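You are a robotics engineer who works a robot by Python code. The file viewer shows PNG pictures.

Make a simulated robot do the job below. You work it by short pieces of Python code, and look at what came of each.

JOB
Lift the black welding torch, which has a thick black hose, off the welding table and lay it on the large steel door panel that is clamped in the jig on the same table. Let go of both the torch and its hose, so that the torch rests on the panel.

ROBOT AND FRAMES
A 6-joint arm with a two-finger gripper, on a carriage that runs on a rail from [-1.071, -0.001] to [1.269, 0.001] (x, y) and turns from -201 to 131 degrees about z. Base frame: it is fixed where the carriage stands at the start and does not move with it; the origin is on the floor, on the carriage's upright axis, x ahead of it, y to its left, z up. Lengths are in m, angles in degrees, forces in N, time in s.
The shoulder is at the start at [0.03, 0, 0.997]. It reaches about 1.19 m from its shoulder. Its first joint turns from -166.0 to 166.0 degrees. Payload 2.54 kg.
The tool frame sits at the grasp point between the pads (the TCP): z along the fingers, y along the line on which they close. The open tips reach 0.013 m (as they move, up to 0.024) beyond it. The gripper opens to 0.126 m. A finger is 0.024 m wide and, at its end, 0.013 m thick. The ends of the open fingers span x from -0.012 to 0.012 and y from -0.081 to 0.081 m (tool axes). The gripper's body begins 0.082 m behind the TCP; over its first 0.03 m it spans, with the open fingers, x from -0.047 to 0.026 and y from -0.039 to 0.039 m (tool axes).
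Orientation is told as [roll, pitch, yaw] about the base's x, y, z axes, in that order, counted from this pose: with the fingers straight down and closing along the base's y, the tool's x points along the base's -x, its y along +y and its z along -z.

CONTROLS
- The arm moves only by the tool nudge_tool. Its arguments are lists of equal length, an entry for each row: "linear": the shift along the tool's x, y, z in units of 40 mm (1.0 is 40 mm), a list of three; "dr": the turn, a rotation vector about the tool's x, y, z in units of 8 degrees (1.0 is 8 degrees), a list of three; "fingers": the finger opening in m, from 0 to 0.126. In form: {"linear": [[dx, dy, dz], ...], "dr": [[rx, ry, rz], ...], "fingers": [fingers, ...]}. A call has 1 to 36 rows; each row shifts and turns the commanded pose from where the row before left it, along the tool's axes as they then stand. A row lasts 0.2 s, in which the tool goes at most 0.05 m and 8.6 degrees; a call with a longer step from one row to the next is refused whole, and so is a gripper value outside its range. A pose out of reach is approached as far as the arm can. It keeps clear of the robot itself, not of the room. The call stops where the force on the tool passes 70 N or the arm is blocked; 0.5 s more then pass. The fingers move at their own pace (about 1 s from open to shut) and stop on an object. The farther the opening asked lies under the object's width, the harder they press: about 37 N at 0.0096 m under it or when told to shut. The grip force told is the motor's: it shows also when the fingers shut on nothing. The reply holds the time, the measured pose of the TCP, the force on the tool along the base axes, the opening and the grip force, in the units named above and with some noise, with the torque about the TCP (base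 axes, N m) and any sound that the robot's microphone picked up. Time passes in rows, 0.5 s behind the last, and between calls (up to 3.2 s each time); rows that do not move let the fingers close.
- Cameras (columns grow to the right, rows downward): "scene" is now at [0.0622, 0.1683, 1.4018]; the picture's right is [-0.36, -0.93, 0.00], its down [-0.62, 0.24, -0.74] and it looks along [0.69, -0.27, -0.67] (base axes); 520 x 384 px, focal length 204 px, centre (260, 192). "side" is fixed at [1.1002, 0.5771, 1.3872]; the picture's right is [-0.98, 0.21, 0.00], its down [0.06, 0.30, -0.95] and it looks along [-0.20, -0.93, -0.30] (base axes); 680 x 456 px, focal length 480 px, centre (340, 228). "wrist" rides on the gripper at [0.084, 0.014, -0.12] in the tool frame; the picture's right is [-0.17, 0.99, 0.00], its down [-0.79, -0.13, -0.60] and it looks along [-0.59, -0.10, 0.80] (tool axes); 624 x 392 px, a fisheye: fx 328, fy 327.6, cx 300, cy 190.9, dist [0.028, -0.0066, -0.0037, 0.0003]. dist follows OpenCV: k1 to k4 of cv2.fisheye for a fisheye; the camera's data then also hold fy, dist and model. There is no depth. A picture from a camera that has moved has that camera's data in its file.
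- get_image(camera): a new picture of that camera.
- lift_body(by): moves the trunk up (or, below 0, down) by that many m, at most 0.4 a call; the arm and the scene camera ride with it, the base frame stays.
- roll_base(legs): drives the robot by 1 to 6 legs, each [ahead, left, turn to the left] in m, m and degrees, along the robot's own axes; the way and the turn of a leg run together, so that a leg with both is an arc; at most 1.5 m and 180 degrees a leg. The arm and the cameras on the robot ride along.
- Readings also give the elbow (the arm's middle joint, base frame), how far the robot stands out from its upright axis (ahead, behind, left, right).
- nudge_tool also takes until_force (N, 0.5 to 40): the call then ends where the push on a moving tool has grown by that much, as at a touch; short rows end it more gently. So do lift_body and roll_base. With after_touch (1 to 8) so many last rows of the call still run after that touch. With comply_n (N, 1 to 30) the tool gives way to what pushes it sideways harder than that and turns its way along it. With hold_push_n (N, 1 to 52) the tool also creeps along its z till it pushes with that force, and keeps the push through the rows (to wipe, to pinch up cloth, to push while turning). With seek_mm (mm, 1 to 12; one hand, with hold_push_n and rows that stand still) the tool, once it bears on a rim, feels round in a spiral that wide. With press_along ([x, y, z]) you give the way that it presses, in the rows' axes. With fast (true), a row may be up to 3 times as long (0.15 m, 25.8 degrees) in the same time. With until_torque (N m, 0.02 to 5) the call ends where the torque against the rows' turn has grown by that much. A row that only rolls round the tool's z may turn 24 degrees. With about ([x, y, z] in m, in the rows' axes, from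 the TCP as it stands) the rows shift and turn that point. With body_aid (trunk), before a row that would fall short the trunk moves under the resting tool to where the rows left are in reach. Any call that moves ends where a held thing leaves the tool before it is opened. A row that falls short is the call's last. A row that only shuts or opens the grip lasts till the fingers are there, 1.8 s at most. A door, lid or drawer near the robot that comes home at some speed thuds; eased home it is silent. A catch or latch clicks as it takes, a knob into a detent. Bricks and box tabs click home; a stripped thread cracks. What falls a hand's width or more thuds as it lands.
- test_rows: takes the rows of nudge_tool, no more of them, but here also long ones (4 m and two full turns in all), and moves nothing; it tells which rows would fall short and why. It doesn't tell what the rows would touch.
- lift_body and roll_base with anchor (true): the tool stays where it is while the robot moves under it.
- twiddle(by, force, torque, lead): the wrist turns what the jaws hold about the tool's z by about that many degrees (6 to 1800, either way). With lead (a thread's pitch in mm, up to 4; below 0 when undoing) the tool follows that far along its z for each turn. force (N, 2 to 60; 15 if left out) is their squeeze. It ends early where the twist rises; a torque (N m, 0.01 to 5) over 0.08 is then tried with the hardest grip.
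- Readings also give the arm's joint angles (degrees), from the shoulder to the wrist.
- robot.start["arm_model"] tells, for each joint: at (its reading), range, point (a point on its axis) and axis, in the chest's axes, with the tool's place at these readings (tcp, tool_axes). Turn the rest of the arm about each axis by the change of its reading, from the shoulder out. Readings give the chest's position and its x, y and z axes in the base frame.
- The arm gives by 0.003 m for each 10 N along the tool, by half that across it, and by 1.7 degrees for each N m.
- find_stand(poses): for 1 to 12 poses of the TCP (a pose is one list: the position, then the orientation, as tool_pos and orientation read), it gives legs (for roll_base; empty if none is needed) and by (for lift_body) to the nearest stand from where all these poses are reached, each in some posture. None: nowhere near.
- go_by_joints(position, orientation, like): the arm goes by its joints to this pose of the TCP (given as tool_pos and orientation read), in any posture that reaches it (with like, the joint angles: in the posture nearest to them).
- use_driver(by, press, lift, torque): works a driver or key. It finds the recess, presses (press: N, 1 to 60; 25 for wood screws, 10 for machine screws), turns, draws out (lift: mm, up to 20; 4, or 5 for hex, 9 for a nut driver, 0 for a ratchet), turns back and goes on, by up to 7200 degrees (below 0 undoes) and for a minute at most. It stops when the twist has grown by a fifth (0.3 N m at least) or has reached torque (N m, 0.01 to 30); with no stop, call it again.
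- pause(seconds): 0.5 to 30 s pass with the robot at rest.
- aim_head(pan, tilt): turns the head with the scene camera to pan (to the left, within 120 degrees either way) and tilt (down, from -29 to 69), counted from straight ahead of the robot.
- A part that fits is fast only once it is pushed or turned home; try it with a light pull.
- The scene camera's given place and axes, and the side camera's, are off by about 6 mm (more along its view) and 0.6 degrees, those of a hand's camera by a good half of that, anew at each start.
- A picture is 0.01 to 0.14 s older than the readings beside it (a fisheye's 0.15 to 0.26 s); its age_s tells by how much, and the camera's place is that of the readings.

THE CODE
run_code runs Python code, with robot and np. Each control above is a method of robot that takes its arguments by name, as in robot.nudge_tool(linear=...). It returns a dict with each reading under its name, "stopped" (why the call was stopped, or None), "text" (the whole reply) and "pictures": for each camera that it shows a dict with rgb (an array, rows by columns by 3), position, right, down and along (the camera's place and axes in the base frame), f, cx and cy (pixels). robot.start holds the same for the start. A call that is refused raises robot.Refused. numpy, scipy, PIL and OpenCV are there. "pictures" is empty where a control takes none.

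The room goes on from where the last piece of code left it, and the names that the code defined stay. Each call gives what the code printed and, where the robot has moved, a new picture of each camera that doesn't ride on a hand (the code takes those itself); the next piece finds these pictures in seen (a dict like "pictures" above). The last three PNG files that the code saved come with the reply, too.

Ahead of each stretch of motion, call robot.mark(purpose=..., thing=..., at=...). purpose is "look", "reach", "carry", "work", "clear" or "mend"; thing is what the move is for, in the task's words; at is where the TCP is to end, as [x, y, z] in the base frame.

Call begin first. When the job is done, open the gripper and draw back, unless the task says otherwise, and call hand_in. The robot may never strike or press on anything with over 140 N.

Request:
begin()

```text
The code runs in /workdir/runs/start0.
clock: 0.0
tool_pos: [0.4451, -0.156, 1.1095]
orientation: [0.0, 0.0, -0.1]
ft_force: [-0.6, 0.0, 0.0]
moment: [-0.04, 0.04, 0.0]
grip_width: 0.1248
grasp_force: 0.1
joint angles: [20.6, -7.4, 0.0, 103.5, 0.0, 90.0, -20.6]
elbow: [-0.0259, 0.0225, 1.4395]
trunk travel left (down, up): [-0.218, 0.272]
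robot x, y, heading: [0.0005, 0.0012, -0.2]
stands out: [1.499, 1.301, 0.299, 0.238]
chest position: [0.0012, -0.0005, 0.9974]
chest axes: [[1.0, 0.0, 0.0], [0.0, 1.0, 0.0], [0.0, 0.0, 1.0]]
head pan, tilt: [-21.1, 41.9]
at 0 s; pictures: scene, side
```

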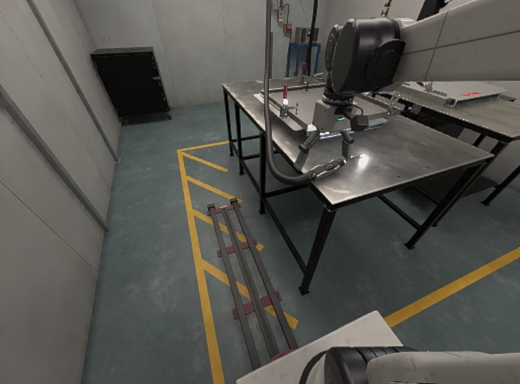

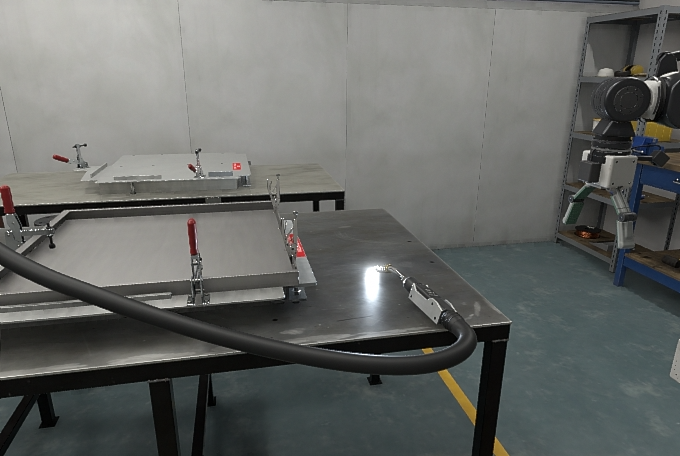

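```python
from PIL import Image
import json
print({k:v for k,v in robot.start.items() if k not in('pictures',)})
P=robot.start['pictures']
for k,v in P.items(): print(k,{a:b for a,b in v.items() if a!='rgb'})
def crop(p,box,s,name):
    im=Image.fromarray(p['rgb']).crop(box); im=im.resize((int(im.width*s),int(im.height*s)),Image.LANCZOS); im.save(name)
crop(P['scene'],(200,0,520,240),4,'a.png')
crop(P['side'],(0,130,540,400),2.5,'b.png')
w=robot.get_image(camera='wrist')
print(w.keys())
pw=w['pictures']['wrist']
print({a:b for a,b in pw.items() if a!='rgb'})
crop(pw,(0,0,624,392),2,'c.png')
```

```text
{'stopped': None, 'text': 'clock: 0.0\ntool_pos: [0.4451, -0.156, 1.1095]\norientation: [0.0, 0.0, -0.1]\nft_force: [-0.6, 0.0, 0.0]\nmoment: [-0.04, 0.04, 0.0]\ngrip_width: 0.1248\ngrasp_force: 0.1\njoint angles: [20.6, -7.4, 0.0, 103.5, 0.0, 90.0, -20.6]\nelbow: [-0.0259, 0.0225, 1.4395]\ntrunk travel left (down, up): [-0.218, 0.272]\nrobot x, y, heading: [0.0005, 0.0012, -0.2]\nstands out: [1.499, 1.301, 0.299, 0.238]\nchest position: [0.0012, -0.0005, 0.9974]\nchest axes: [[1.0, 0.0, 0.0], [0.0, 1.0, 0.0], [0.0, 0.0, 1.0]]\nhead pan, tilt: [-21.1, 41.9]', 'clock': 0.0, 'tool_pos': [0.4451, -0.156, 1.1095], 'orientation': [0.0, 0.0, -0.1], 'ft_force': [-0.6, 0.0, 0.0], 'moment': [-0.04, 0.04, 0.0], 'grip_width': 0.1248, 'grasp_force': 0.1, 'joint angles': [20.6, -7.4, 0.0, 103.5, 0.0, 90.0, -20.6], 'elbow': [-0.0259, 0.0225, 1.4395], 'trunk travel left (down, up)': [-0.218, 0.272], 'robot x, y, heading': [0.0005, 0.0012, -0.2], 'stands out': [1.499, 1.301, 0.299, 0.238], 'chest position': [0.0012, -0.0005, 0.9974], 'chest axes': [[1.0, 0.0, 0.0], [0.0, 1.0, 0.0], [0.0, 0.0, 1.0]], 'head pan, tilt': [-21.1, 41.9], 'arm_model': {'at': [20.64, -7.35, 0.0, 103.53, -0.01, 90.0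, -20.65], 'range': [[-164.0, 164.0], [-52.0, 84.0], [0.0, 0.0], [28.0, 167.0], [-164.0, 164.0], [-115.0, 115.0], [-172.0, 172.0]], 'point': [[0.03, 0.0, -0.178], [0.03, 0.0, 0.0], [0.0139, 0.0061, 0.1331], [-0.0235, 0.0202, 0.4435], [0.352, -0.1213, 0.3469], [0.4456, -0.1566, 0.3469], [0.4456, -0.1566, 0.2819]], 'axis': [[0.0, 0.0, -1.0], [0.0, 0.0, 0.0], [0.0, 0.0, 0.0], [0.0, 0.0, 0.0], [0.9358, -0.3526, 0.0], [0.3526, 0.9358, -0.0001], [0.0, -0.0001, -1.0]], 'slides': [False, False, False, False, False, False, False], 'tcp': [0.4456, -0.1566, 0.1112], 'tool_axes': [[-1.0, -0.0001, 0.0], [-0.0001, 1.0, -0.0001], [0.0, -0.0001, -1.0]]}}
scene {'position': array([0.0622, 0.1683, 1.4018]), 'right': array([-0.3595, -0.9331,  0.    ]), 'down': array([-0.6234,  0.2402, -0.7441]), 'along': array([ 0.6944, -0.2675, -0.668 ]), 'f': 204.3, 'cx': 260.0, 'cy': 192.0, 'age_s': 0.086}
wrist {'position': array([ 0.3608, -0.1428,  1.2276]), 'right': array([1.646e-01, 9.864e-01, 7.000e-04]), 'down': array([ 0.7912, -0.1325,  0.597 ]), 'along': array([ 0.5889, -0.0977, -0.8023]), 'f': 328.0, 'cx': 300.0, 'cy': 190.9, 'fy': 327.6, 'dist': array([ 0.028 , -0.0066, -0.0037,  0.0003]), 'model': 'fisheye', 'age_s': 0.218}
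side {'position': array([1.1002, 0.5771, 1.3872]), 'right': array([-0.9782,  0.2078,  0.    ]), 'down': array([ 0.0627,  0.2951, -0.9534]), 'along': array([-0.1981, -0.9326, -0.3017]), 'f': 480.1, 'cx': 340.0, 'cy': 228.0, 'age_s': 0.106}
dict_keys(['stopped', 'text', 'taken', 'pictures'])
{'position': array([ 0.3608, -0.1428,  1.2276]), 'right': array([1.646e-01, 9.864e-01, 7.000e-04]), 'down': array([ 0.7912, -0.1325,  0.597 ]), 'along': array([ 0.5889, -0.0977, -0.8023]), 'f': 328.0, 'cx': 300.0, 'cy': 190.9, 'fy': 327.6, 'dist': array([ 0.028 , -0.0066, -0.0037,  0.0003]), 'model': 'fisheye', 'age_s': 0.218}
at 0 s; pictures: a.png, b.png, c.png
```

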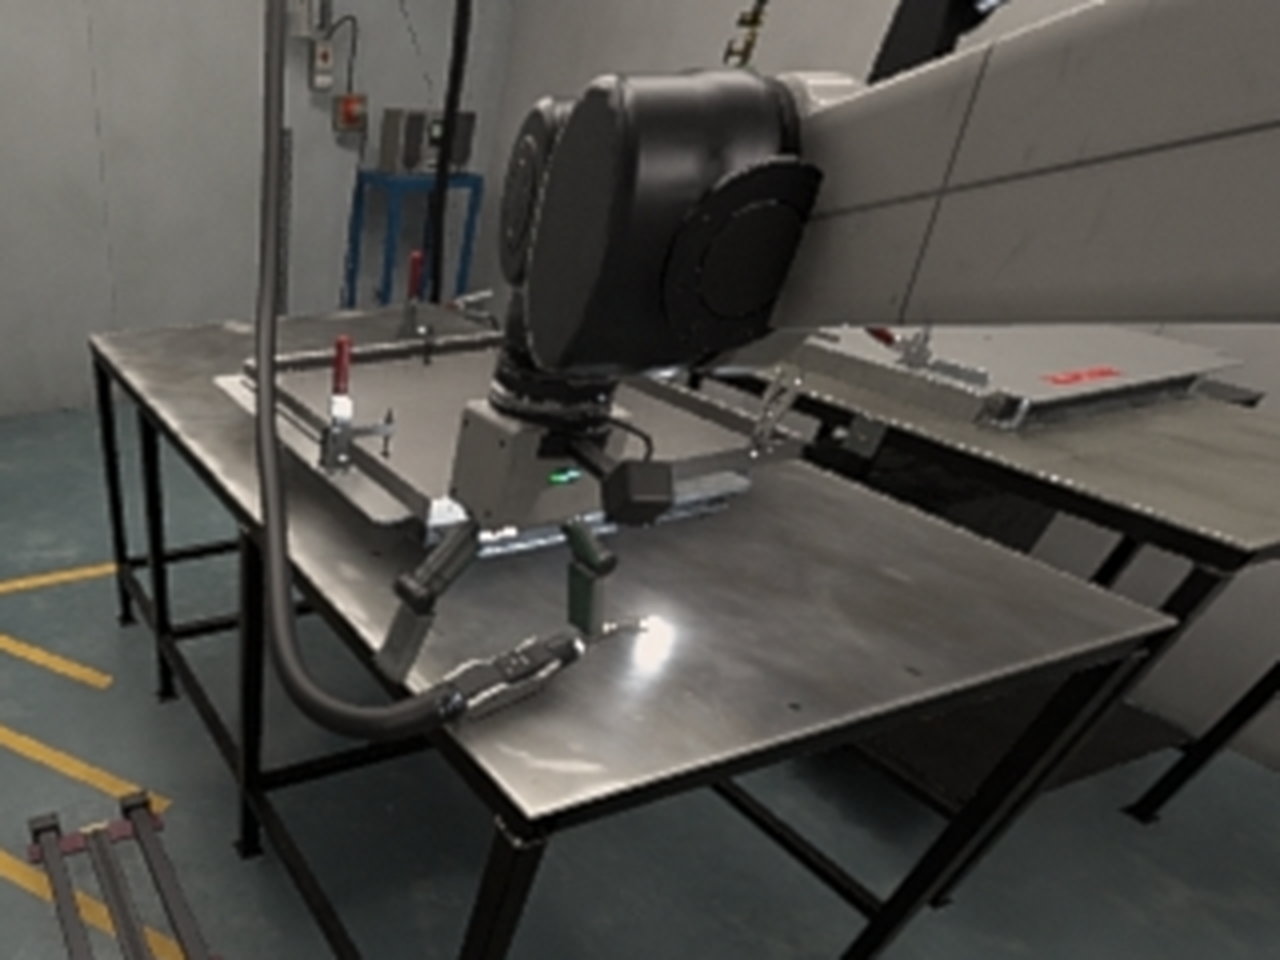

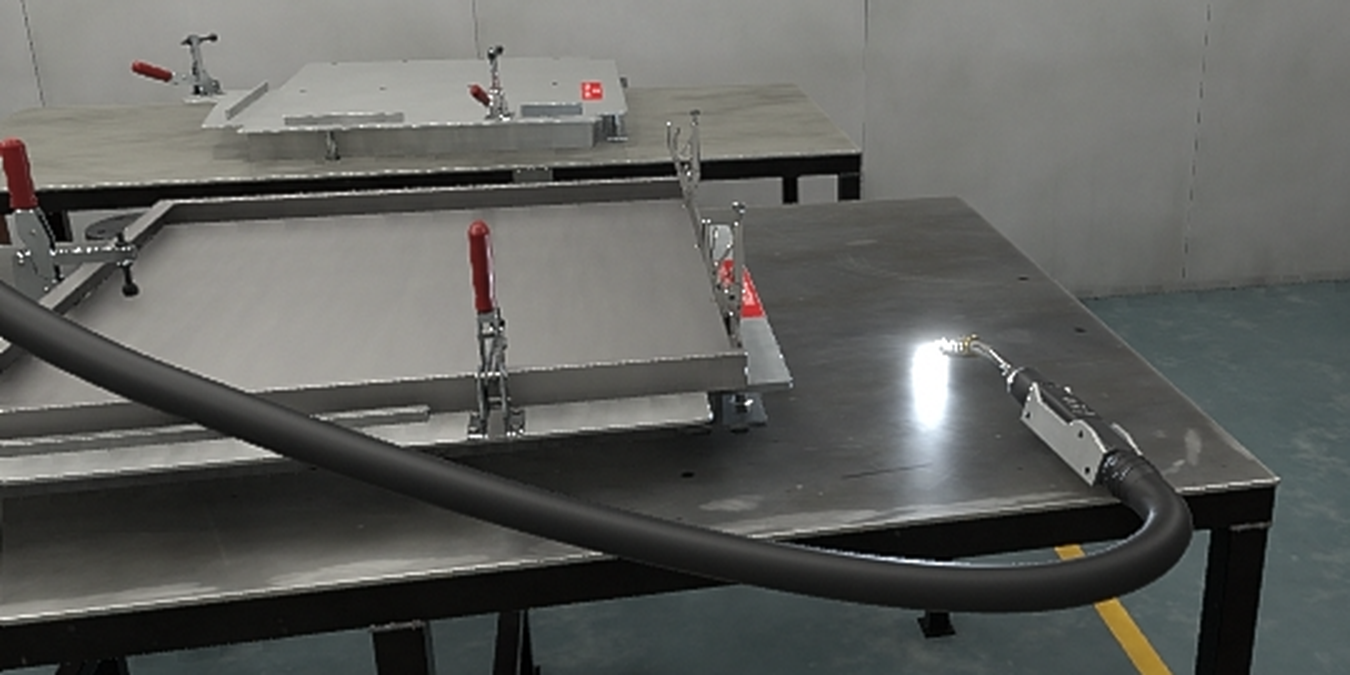

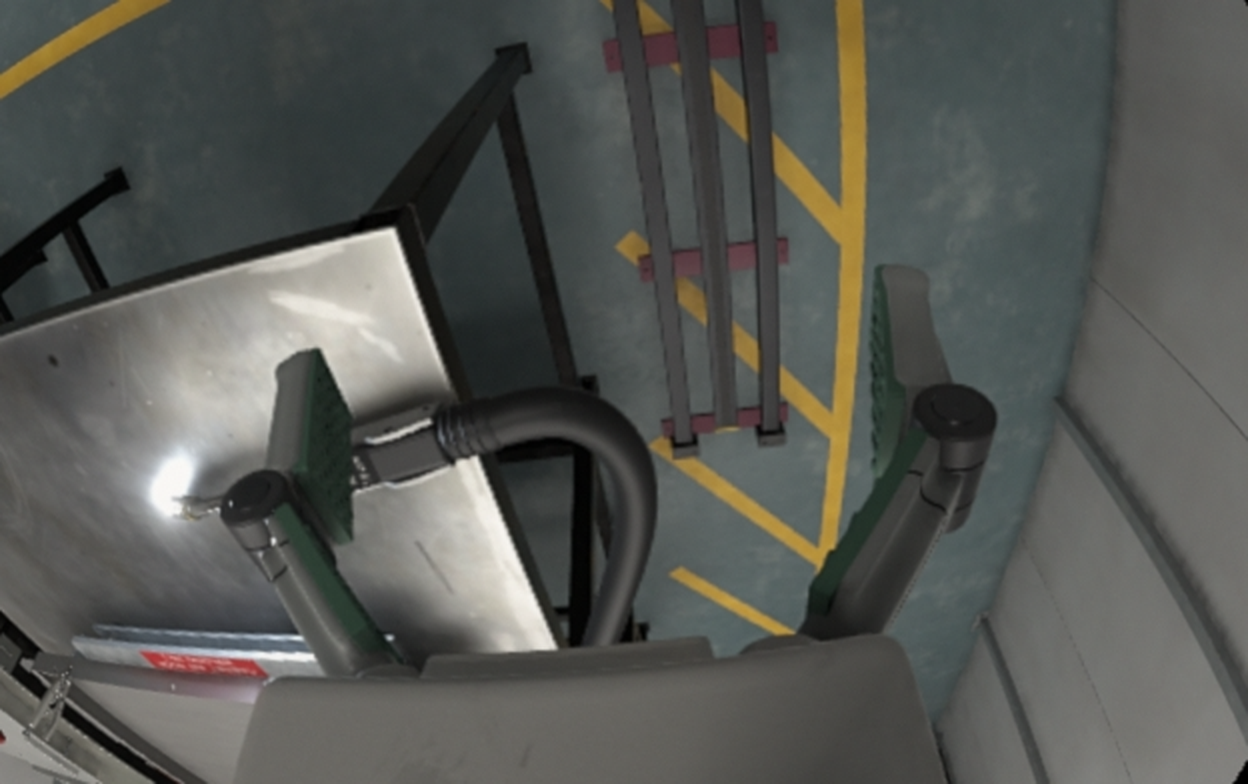

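```python
import cv2
def ray(p,u,v):
    if p.get('model')=='fisheye':
        K=np.array([[p['f'],0,p['cx']],[0,p['fy'],p['cy']],[0,0,1.]])
        x,y=cv2.fisheye.undistortPoints(np.array([[[u,v]]],float),K,np.array(p['dist'],float)).ravel()
    else:
        x=(u-p['cx'])/p['f'];y=(v-p['cy'])/p['f']
    d=np.array(p['along'])+x*np.array(p['right'])+y*np.array(p['down'])
    return np.array(p['position']),d/np.linalg.norm(d)
def tri(*obs):
    A=np.zeros((3,3));b=np.zeros(3);R=[ray(*o) for o in obs]
    for o,d in R:
        M=np.eye(3)-np.outer(d,d);A+=M;b+=M@o
    X=np.linalg.solve(A,b)
    return X.round(4),[round(float(np.linalg.norm(np.cross(X-o,d))),4) for o,d in R]
def onz(p,u,v,z):
    o,d=ray(p,u,v);return (o+d*(z-o[2])/d[2]).round(4)
def proj(p,X):
    X=np.array(X,float)-p['position'];c=np.array([X@p['right'],X@p['down'],X@p['along']])
    if p.get('model')=='fisheye':
        r=np.hypot(c[0],c[1]);th=np.arctan2(r,c[2]);k=p['dist']
        td=th*(1+k[0]*th**2+k[1]*th**4+k[2]*th**6+k[3]*th**8)
        return np.array([p['cx']+p['f']*td*c[0]/r,p['cy']+p['fy']*td*c[1]/r])
    return np.array([p['cx']+p['f']*c[0]/c[2],p['cy']+p['f']*c[1]/c[2]])
S,D,W=P['scene'],P['side'],pw
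print('corner',tri((S,332.5,204.5),(D,510.8,322.8),(W,197.5,114)))
print('corner2',tri((S,200+1175/4,622/4),(D,958/2.5,130+197/2.5)))
print('tip',tri((S,362.5,156),(D,378,268.8),(W,87.5,252.5)))
print('handle end',tri((S,200+455/4,703/4),(D,1115/2.5,130+465/2.5),(W,445/2,435/2)))
def avg(cam,n=6):
    L=[robot.get_image(camera=cam)['pictures'][cam] for _ in range(n)]
    q=dict(L[-1]);q['rgb']=np.mean([l['rgb'] for l in L],0).round().astype(np.uint8);return q
crop(D,(360,245,500,365),8,'a.png')
crop(S,(290,140,380,200),12,'b.png')
crop(W,(60,160,340,300),4.5,'c.png')
```

```text
corner (array([ 0.4995, -0.31  ,  0.8303]), [0.0119, 0.0126, 0.0058])
corner2 (array([ 0.4969, -1.3473,  0.8265]), [0.0125, 0.0125])
tip (array([ 0.7236, -0.6493,  0.846 ]), [0.0102, 0.0136, 0.0074])
handle end (array([ 0.6589, -0.3176,  0.8597]), [0.013, 0.0144, 0.006])
at 0 s; pictures: a.png, b.png, c.png
```

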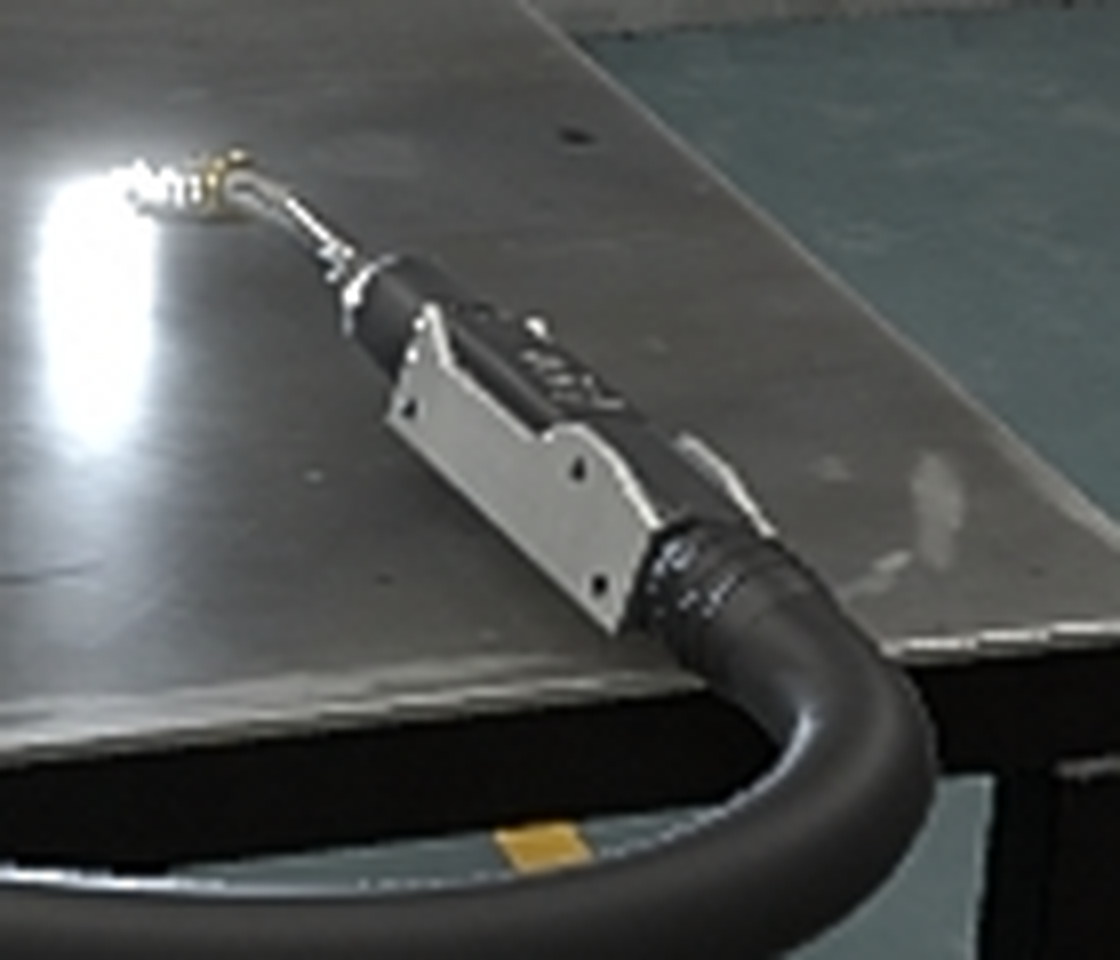

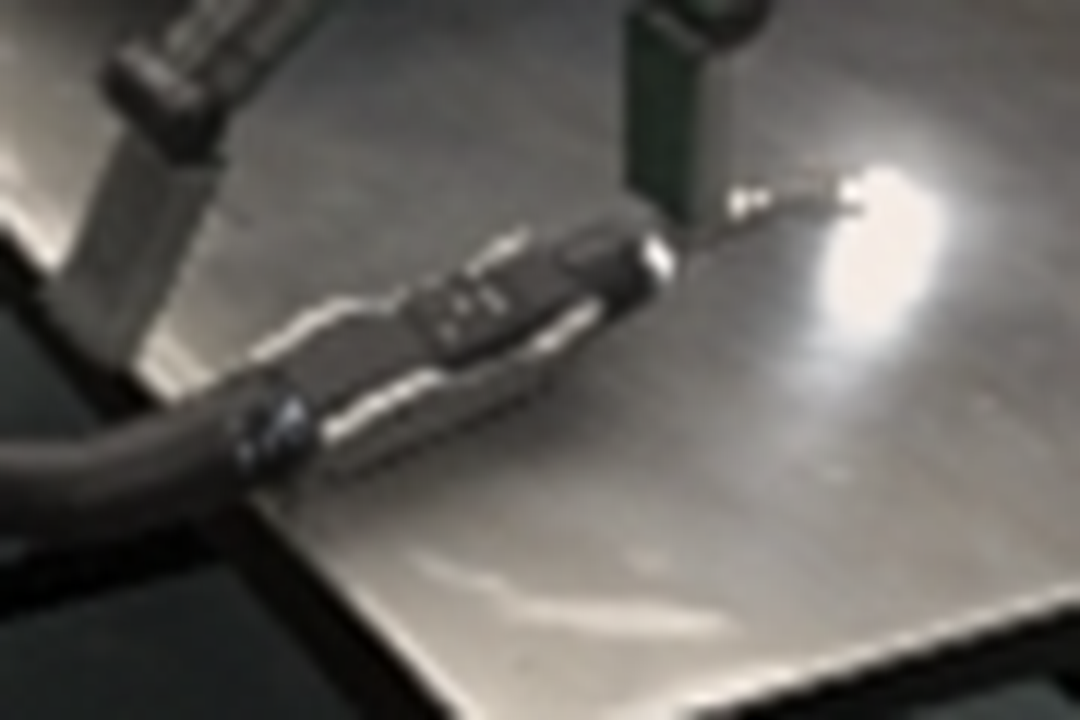

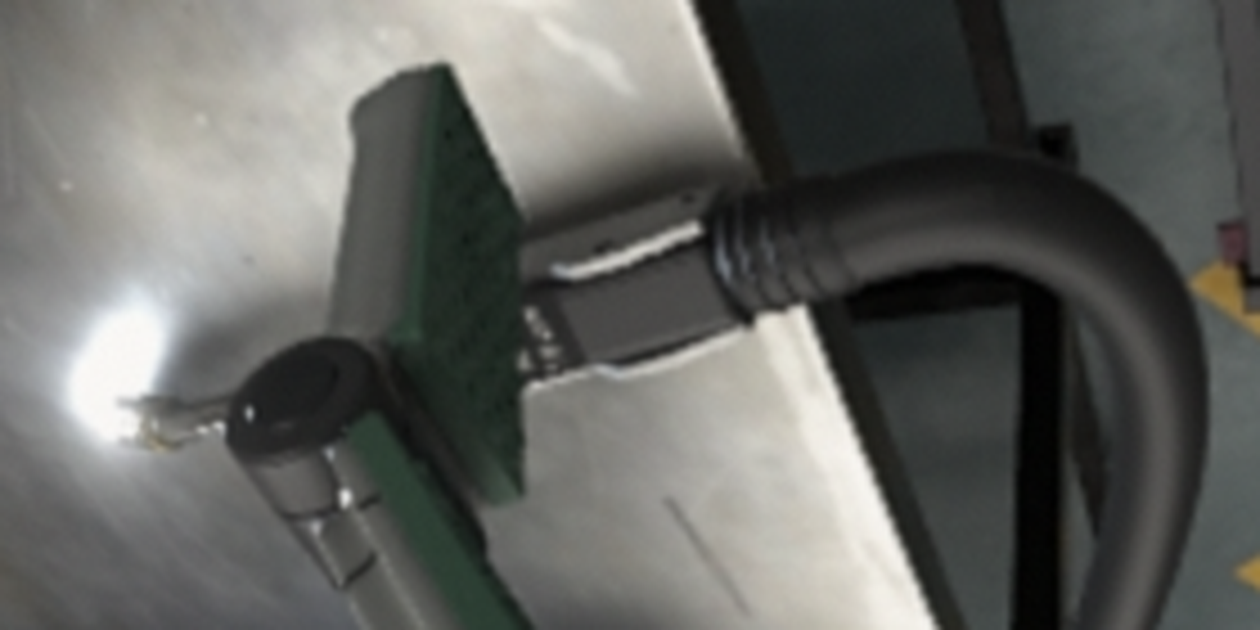

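```python
S=avg('scene');D=avg('side');W=avg('wrist')
crop(D,(150,160,350,330),6,'a.png')
crop(S,(240,60,420,160),7,'b.png')
crop(W,(0,290,220,392),6,'c.png')
```

```text
at 0 s; pictures: a.png, b.png, c.png
```

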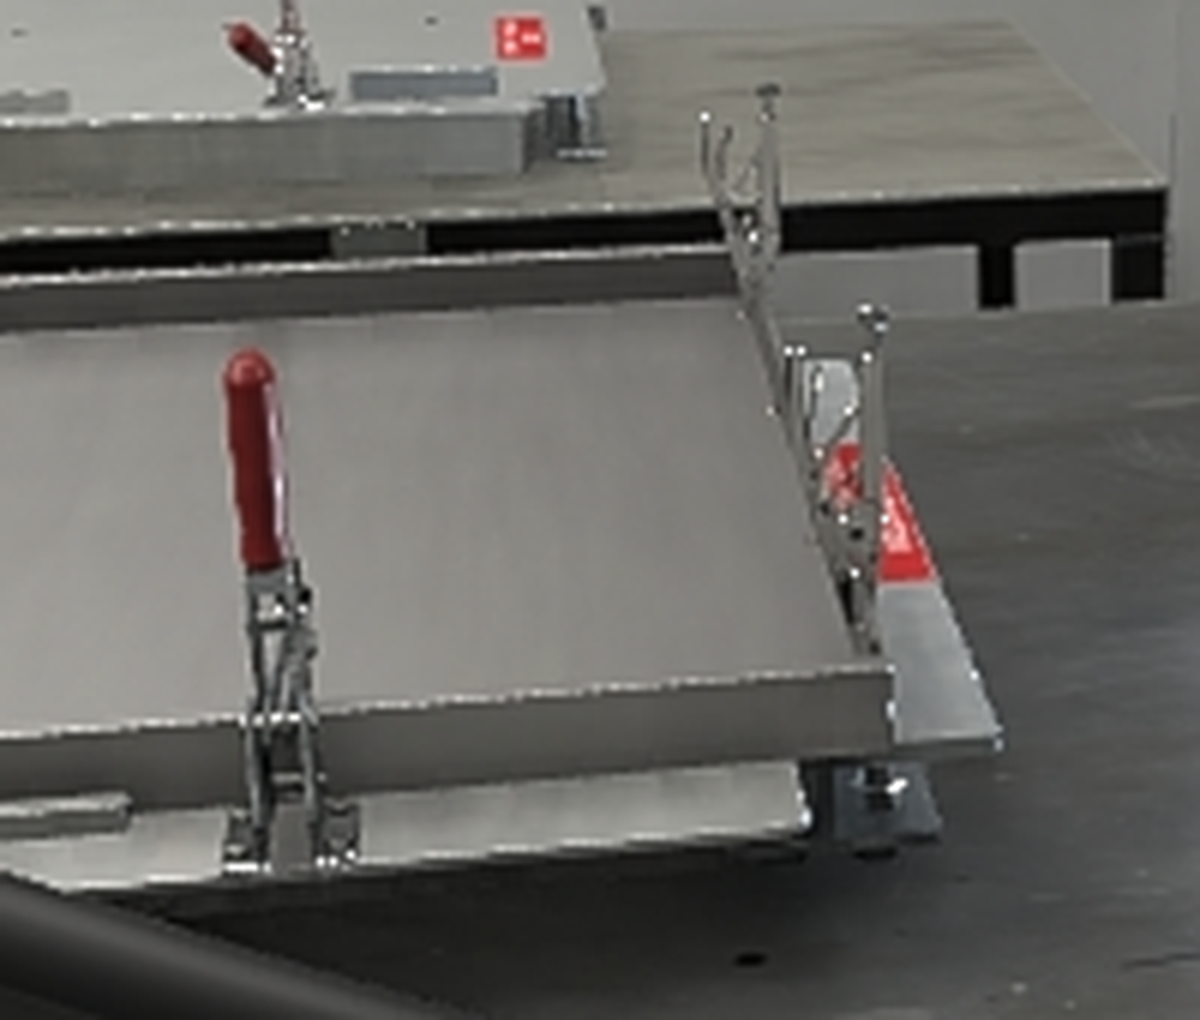

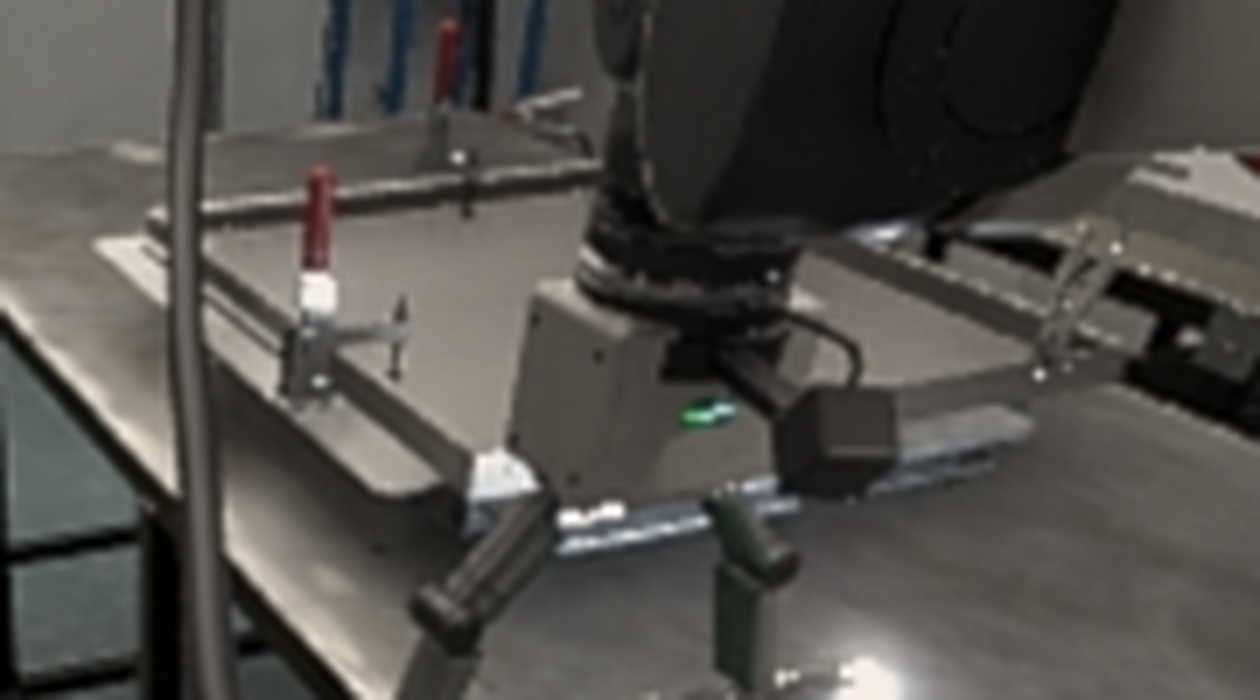

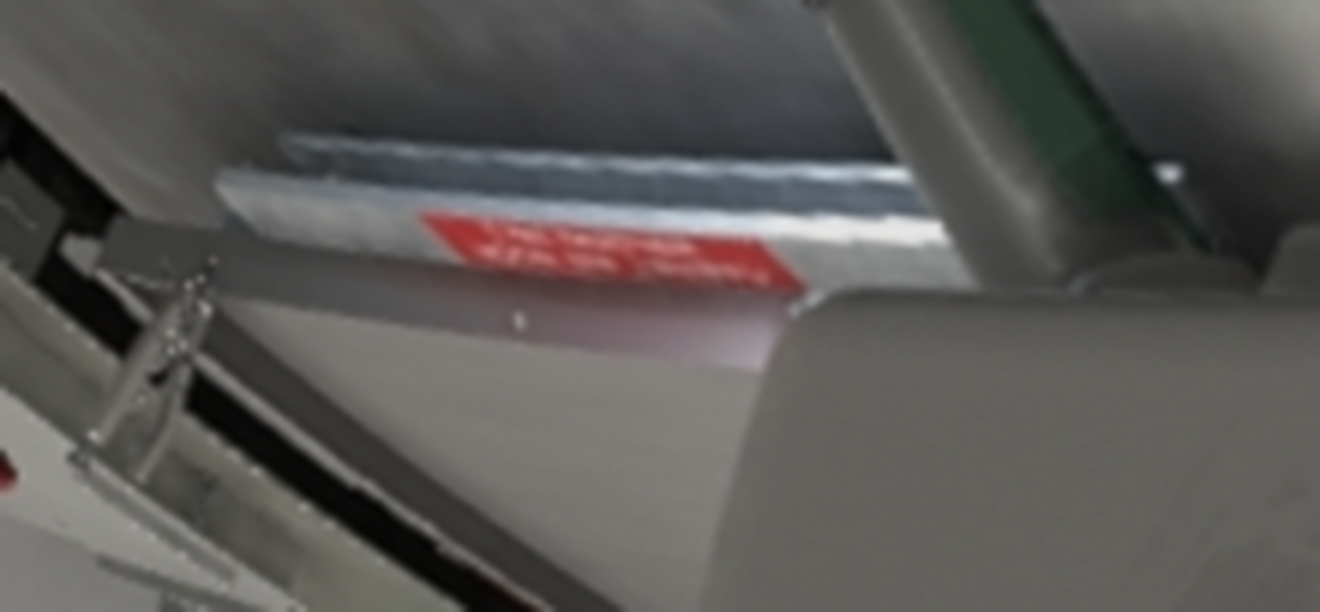

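```python
from scipy.optimize import least_squares
from scipy.spatial.transform import Rotation as Rot
fS=lambda u,v:(240+u/7,60+v/7)
fD=lambda u,v:(150+u/6,160+v/6)
fW=lambda u,v:(u/6,290+v/6)
pts={
'corner':dict(S=(332.5,204.5),D=(510.8,322.8),W=(197.5,114)),
'corner2':dict(S=(200+1175/4,622/4),D=(958/2.5,130+197/2.5)),
'clampTop':dict(S=fS(320,168),D=fD(248,349)),
'clamp2Top':dict(S=fS(448,18),D=(12/2.5,130+139/2.5)),
'clamp2foot':dict(S=fS(466,215),D=(131/2.5,130+294/2.5)),
'hole1':dict(S=(200+795/4,707/4),D=(360+577/8,245+136/8),W=(53/2,360/2)),
'hole2':dict(S=(200+913/4,671/4),D=(1023/2.5,130+278/2.5)),
'hole3':dict(S=fS(379,548),D=fD(749,959)),
'barfar':dict(S=fS(1033,425),D=fD(853,361),W=fW(217,175)),
'plier2top':dict(S=fS(1120,245),D=fD(768,92),W=fW(78,460)),
'rimnear':dict(S=fS(470,457),D=fD(890,662)),
}
cams=dict(S=S,D=D,W=W)
def adj(p,x):
    q=dict(p);R=Rot.from_rotvec(x[3:]).as_matrix()
    q['position']=p['position']+x[:3]
    for k in('right','down','along'):q[k]=R@p[k]
    return q
names=list(pts)
X0=np.array([tri(*[(cams[c],*uv) for c,uv in pts[n].items()])[0] for n in names])
def res(x):
    C={c:adj(cams[c],x[6*i:6*i+6]) for i,c in enumerate('SDW')}
    X=x[18:].reshape(-1,3);r=[]
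    for n,Xi in zip(names,X):
        for c,uv in pts[n].items(): r+=list((proj(C[c],Xi)-uv)/0.6)
    for i,s in enumerate((1,1,.55)):
        r+=list(x[6*i:6*i+3]/(.005*s))+list(x[6*i+3:6*i+6]/(np.radians(.5)*s))
    zs=[X[names.index(n)][2] for n in('corner','corner2','hole1','hole2','hole3')]
    r+=list((zs-np.mean(zs))/.001)
    return np.array(r)
sol=least_squares(res,np.r_[np.zeros(18),X0.ravel()])
print(sol.cost);cal={c:sol.x[6*i:6*i+6] for i,c in enumerate('SDW')}
for c in cal:print(c,cal[c][:3].round(4),np.degrees(cal[c][3:]).round(2))
for n,Xi in zip(names,sol.x[18:].reshape(-1,3)):print(n,Xi.round(3))
Sc,Dc,Wc=[adj(cams[c],cal[c]) for c in 'SDW']
zt=sol.x[20]
g=lambda u,v:(360+u/8,245+v/8)
print('plate bottom',onz(Dc,*g(388,418),zt),onz(Dc,*g(613,634),zt))
h=lambda u,v:(290+u/12,140+v/12)
k=lambda u,v:(60+u/4.5,160+v/4.5)
print('plate +x rear top',tri((Dc,*g(657,527)),(Sc,*h(252,355)),(Wc,*k(745,325))))
print('plate -x rear top',tri((Dc,*g(772,533)),(Sc,*h(322,437)),(Wc,*k(700,230))))
print('plate -x hump',tri((Dc,*g(685,438)),(Sc,*h(435,375)),(Wc,*k(556,268))))
print('plate +x hump',tri((Dc,*g(565,425)),(Sc,*h(345,302)),(Wc,*k(612,372))))
print('plate +x front top',tri((Dc,*g(432,308)),(Sc,*h(525,233))))
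print('body front',tri((Dc,*g(375,290)),(Sc,*h(660,255))))
print('brass',tri((Dc,*g(222,180)),(Wc,*k(155,428))))
print('handle end',tri((Sc,200+455/4,703/4),(Dc,1115/2.5,130+465/2.5),(Wc,445/2,435/2)))
```

```text
17.588586796261758
S [ 0.0064 -0.0019  0.0024] [-0.19 -0.21  0.09]
D [-0.0003  0.0038 -0.0034] [ 0.44  0.28 -0.14]
W [-0.0018 -0.0006  0.0003] [-0.13  0.09 -0.07]
corner [ 0.499 -0.306  0.834]
corner2 [ 0.498 -1.317  0.834]
clampTop [ 1.2   -0.423  1.093]
clamp2Top [ 1.711 -0.838  1.091]
clamp2foot [ 1.627 -0.844  0.906]
hole1 [ 0.536 -0.692  0.835]
hole2 [ 0.538 -0.887  0.835]
hole3 [ 1.035 -0.425  0.835]
barfar [ 0.926 -0.996  0.898]
plier2top [ 0.964 -1.056  1.044]
rimnear [ 0.974 -0.456  0.942]
plate bottom [ 0.6879 -0.4784  0.8342] [ 0.6723 -0.3329  0.8342]
plate +x rear top (array([ 0.673 , -0.3081,  0.881 ]), [0.0002, 0.0024, 0.0025])
plate -x rear top (array([ 0.6351, -0.3141,  0.8718]), [0.0005, 0.001, 0.0006])
plate -x hump (array([ 0.6401, -0.3647,  0.8791]), [0.0013, 0.0027, 0.0024])
plate +x hump (array([ 0.6814, -0.3554,  0.8891]), [0.0013, 0.0051, 0.0046])
plate +x front top (array([ 0.6927, -0.4354,  0.8935]), [0.0009, 0.0009])
body front (array([ 0.6869, -0.5006,  0.8711]), [0.0018, 0.0018])
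brass (array([ 0.7071, -0.5985,  0.8693]), [0.0001, 0.0001])
handle end (array([ 0.6579, -0.3147,  0.8607]), [0.0021, 0.0027, 0.0012])
at 0 s; pictures: none, as the robot has not moved
```

```python
from scipy.interpolate import splprep,splev
def curve(pp,n=400):
    t,u=splprep(np.array(pp,float).T,s=0,k=3);return np.array(splev(np.linspace(0,1,n),t)).T
sd=[(1120,468),(1155,495),(1170,530),(1140,568),(1080,583),(1000,589),(900,585),(800,571),(700,552),(600,528),(500,500),(400,467),(300,432),(200,400),(100,360),(0,312)]
sd=[(u/2.5,130+v/2.5) for u,v in sd]
sc=[(450,703),(410,715),(370,723),(330,714),(298,688),(282,640),(275,560),(269,480),(266,400),(267,300),(271,200),(274,100),(277,0)]
sc=curve([(200+u/4,v/4) for u,v in sc])
for uv in sd:
    r=[tri((Dc,*uv),(Sc,*s)) for s in sc];e=np.array([x[1][0] for x in r])
    idx=[i for i in range(len(e)) if e[i]<0.006 and e[i]==e[max(0,i-12):i+12].min()]
    print(np.round(uv),[(i,r[i][0].round(3).tolist()) for i in idx[:3]])
for uv in [fD(890,662),fD(735,247),(165/2.5,130+203/2.5)]:print('rim',onz(Dc,*uv,0.94))
print(onz(Sc,*fS(150,212),0.94), onz(Dc,*fD(738,297),0.90))
print('foot',onz(Sc,*fS(396,378),0.902))
o,d=ray(Dc,*fD(872,318));print('plier',o+d*(1.044-o[2])/d[2])
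crop(S,(0,0,520,384),2.4,'a.png')
```

```text
[448. 317.] [(0, [0.657, -0.308, 0.862]), (114, [0.744, -0.136, 0.965])]
[462. 328.] [(18, [0.649, -0.256, 0.865]), (99, [0.717, -0.13, 0.943])]
[468. 342.] [(39, [0.658, -0.208, 0.86]), (82, [0.7, -0.135, 0.909])]
[456. 357.] [(60, [0.7, -0.176, 0.852]), (61, [0.701, -0.174, 0.853]), (62, [0.702, -0.172, 0.855])]
[432. 363.] [(47, [0.726, -0.227, 0.807]), (48, [0.726, -0.225, 0.808]), (74, [0.751, -0.172, 0.846])]
[400. 366.] [(30, [0.767, -0.305, 0.755]), (89, [0.813, -0.181, 0.843])]
[360. 364.] [(11, [0.831, -0.412, 0.698]), (105, [0.888, -0.204, 0.842])]
[320. 358.] [(121, [0.962, -0.231, 0.846])]
[280. 351.] [(138, [1.038, -0.259, 0.857])]
[240. 341.] [(154, [1.115, -0.287, 0.87])]
[200. 330.] [(171, [1.192, -0.314, 0.89])]
[160. 317.] [(187, [1.27, -0.342, 0.912])]
[120. 303.] [(203, [1.348, -0.372, 0.937])]
[ 80. 290.] [(217, [1.428, -0.403, 0.958])]
[ 40. 274.] [(232, [1.508, -0.436, 0.986])]
[  0. 255.] [(249, [1.588, -0.468, 1.023])]
rim [ 0.9733 -0.4613  0.94  ]
rim [ 0.9822 -1.1141  0.94  ]
rim [ 1.6645 -1.1105  0.94  ]
[ 1.6611 -0.4571  0.94  ] [ 0.9794 -1.145   0.9   ]
foot [ 1.2216 -0.5307  0.902 ]
plier [ 0.96235726 -0.58780335  1.044     ]
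at 0 s; pictures: a.png
```

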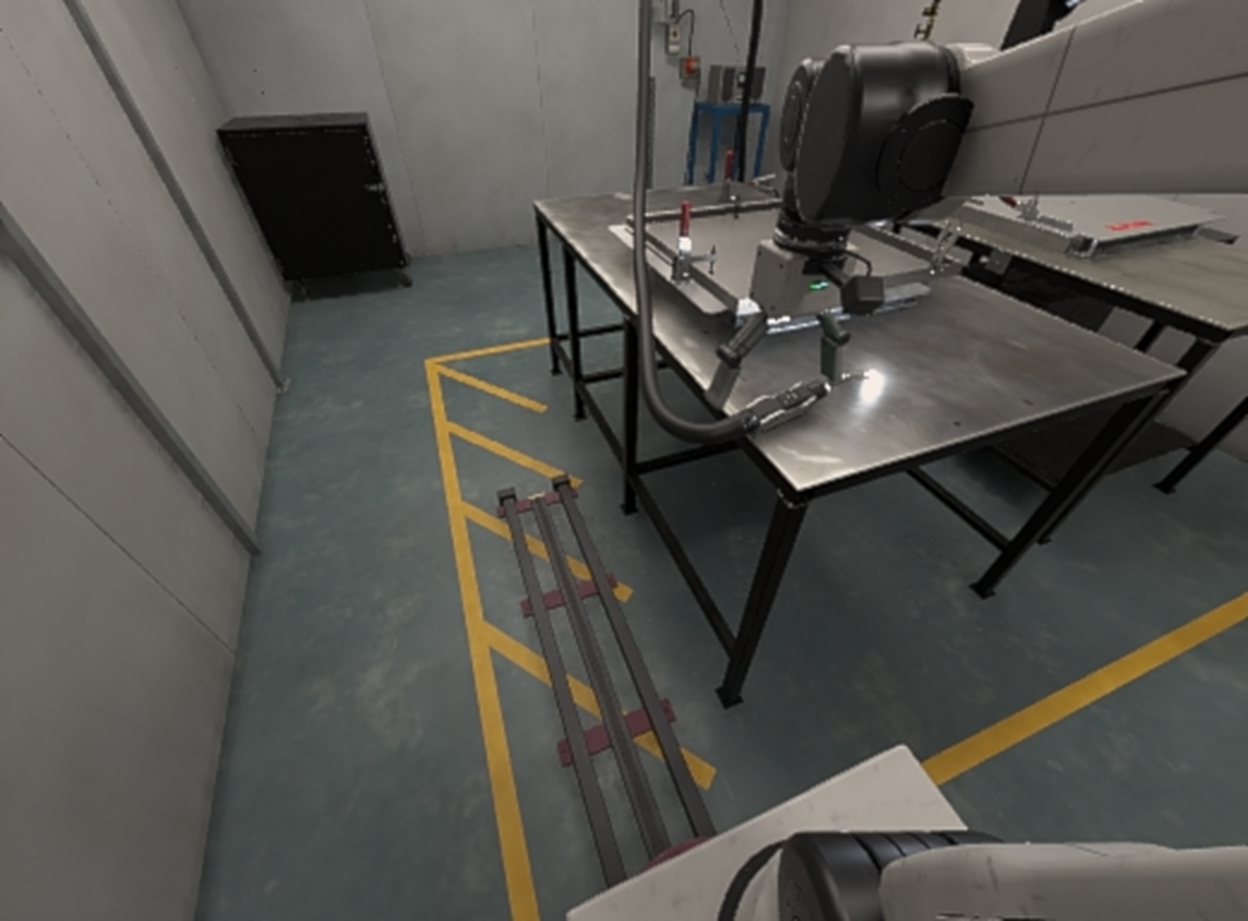

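```python
robot.mark(purpose='look',thing='hose of the welding torch',at=[0.445,-0.156,1.11])
r=robot.aim_head(pan=-25,tilt=14)
print(r['text'])
S2=avg('scene');print({a:b for a,b in S2.items() if a!='rgb'})
crop(S2,(130,0,450,340),3.5,'a.png')
```

```text
clock: 1.3
tool_pos: [0.4451, -0.156, 1.1095]
orientation: [0.0, 0.0, -0.1]
ft_force: [-0.6, 1.1, 0.3]
moment: [-0.02, 0.0, 0.02]
grip_width: 0.1248
grasp_force: 0.1
joint angles: [20.6, -7.4, 0.0, 103.5, 0.0, 90.0, -20.6]
elbow: [-0.0259, 0.0225, 1.4395]
trunk travel left (down, up): [-0.218, 0.272]
robot x, y, heading: [0.0005, 0.0012, -0.2]
stands out: [1.499, 1.301, 0.305, 0.238]
chest position: [0.0012, -0.0005, 0.9974]
chest axes: [[1.0, 0.0, 0.0], [0.0, 1.0, 0.0], [0.0, 0.0, 1.0]]
head pan, tilt: [-25.0, 13.9]
{'position': array([0.0698, 0.158 , 1.4484]), 'right': array([-0.4231, -0.9061,  0.    ]), 'down': array([-0.2182,  0.1019, -0.9706]), 'along': array([ 0.8794, -0.4106, -0.2408]), 'f': 204.3, 'cx': 260.0, 'cy': 192.0, 'age_s': 0.102}
at 1 s; pictures: scene, side, a.png
```

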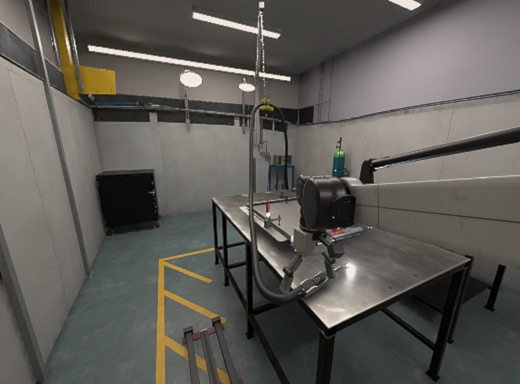

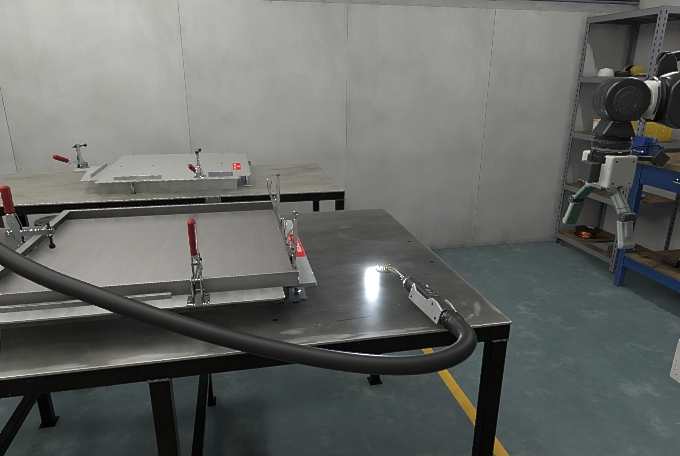

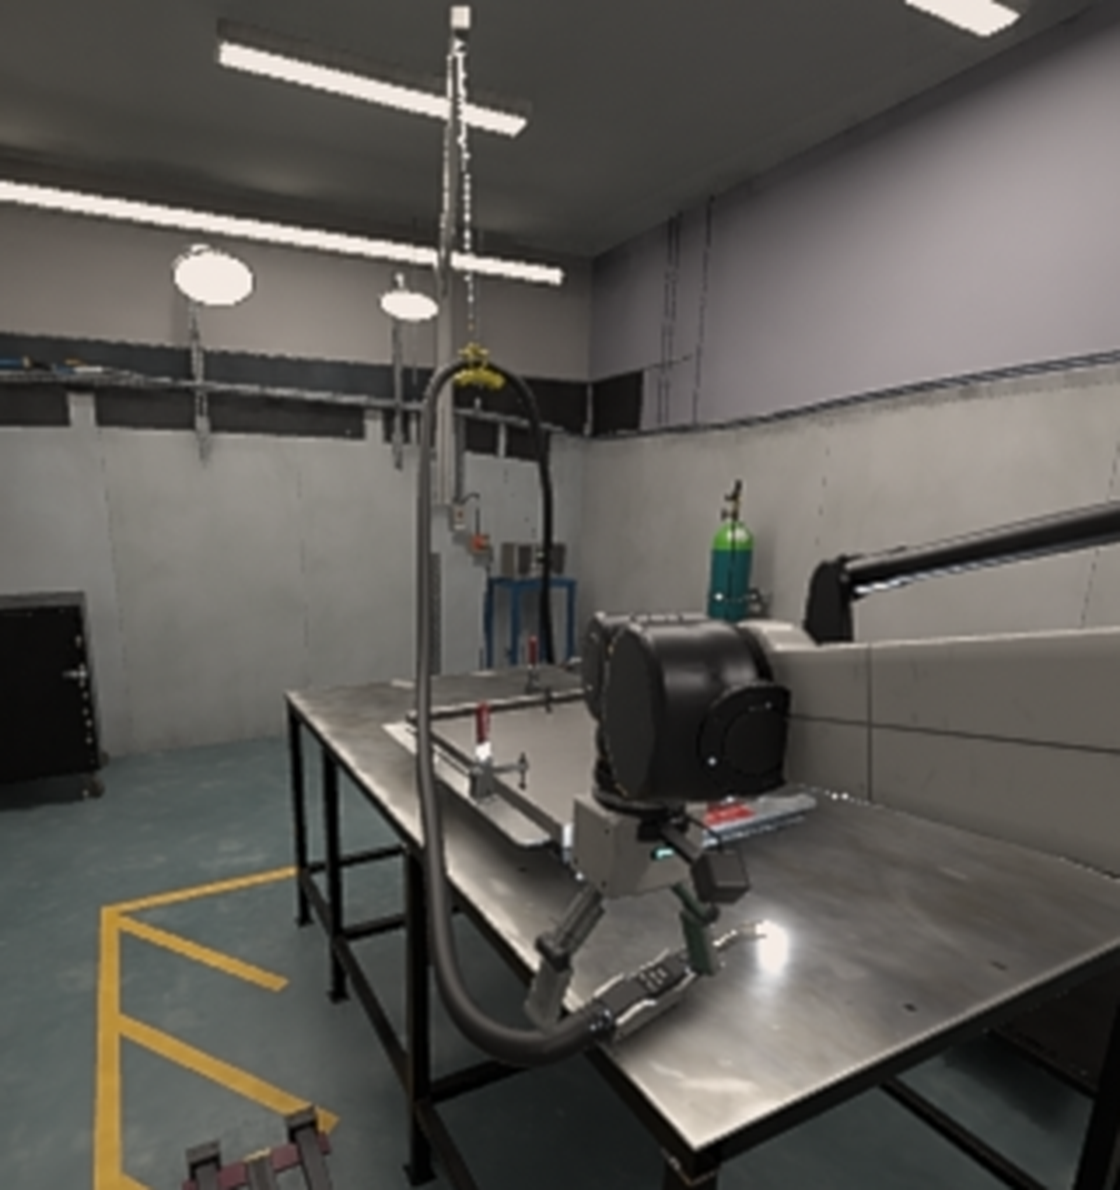

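```python
R0=np.diag([-1.,1,-1])
def Rof(o): return Rot.from_euler('xyz',o,degrees=True).as_matrix()@R0
def rows(p0,o0,poses,fing):
    lin=[];dr=[];p=np.array(p0,float);R=Rof(o0)
    for q,o in poses:
        Rn=Rof(o);lin.append((R.T@(np.array(q)-p)/0.04).tolist())
        dr.append((np.degrees(Rot.from_matrix(R.T@Rn).as_rotvec())/8).tolist());p=np.array(q,float);R=Rn
    f=list(fing) if np.ndim(fing) else [float(fing)]*len(poses)
    return dict(linear=lin,dr=dr,fingers=[float(x) for x in f])
def ease(n):
    t=np.arange(1,n+1)/n;return t*t*(3-2*t)
def line(p0,o0,p1,o1,n):
    p0,o0,p1,o1=map(lambda a:np.array(a,float),(p0,o0,p1,o1))
    return [(p0+s*(p1-p0),o0+s*(o1-o0)) for s in ease(n)]
def show(r):
    print({k:r[k] for k in r if k in('stopped','clock','tool_pos','orientation','ft_force','moment','grip_width','grasp_force','joint angles','robot x, y, heading')})
p0,o0=r['tool_pos'],r['orientation']
tgt=[0.661,-0.372,0.965]
rw=rows(p0,o0,line(p0,o0,tgt,[0,0,-83],16),np.linspace(0.124,0.095,16))
print(robot.test_rows(**rw)['text'])
robot.mark(purpose='reach',thing='black welding torch',at=[0.661,-0.372,0.865])
r=robot.nudge_tool(**rw);print(r['text'])
W2=avg('wrist',4);crop(W2,(0,0,624,392),2.2,'a.png')
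```

```text
every row is in reach
clock: 5.2
tool_pos: [0.661, -0.3719, 0.9636]
orientation: [-0.1, 0.2, -83.0]
ft_force: [0.3, 1.6, 0.8]
moment: [0.02, 0.05, 0.0]
grip_width: 0.0924
grasp_force: 0.1
joint angles: [30.5, 34.8, 0.0, 113.6, 0.1, 90.2, 52.4]
elbow: [0.2498, -0.1303, 1.3653]
joints allow a turn about the tool's z of: [120.0, -220.0]
trunk travel left (down, up): [-0.218, 0.272]
robot x, y, heading: [0.0005, 0.0012, -0.2]
stands out: [1.499, 1.301, 0.305, 0.425]
chest position: [0.0012, -0.0005, 0.9975]
chest axes: [[1.0, 0.0, 0.0], [0.0, 1.0, 0.0], [0.0, 0.0, 1.0]]
head pan, tilt: [-25.0, 13.9]
at 5 s; pictures: scene, side, a.png
```

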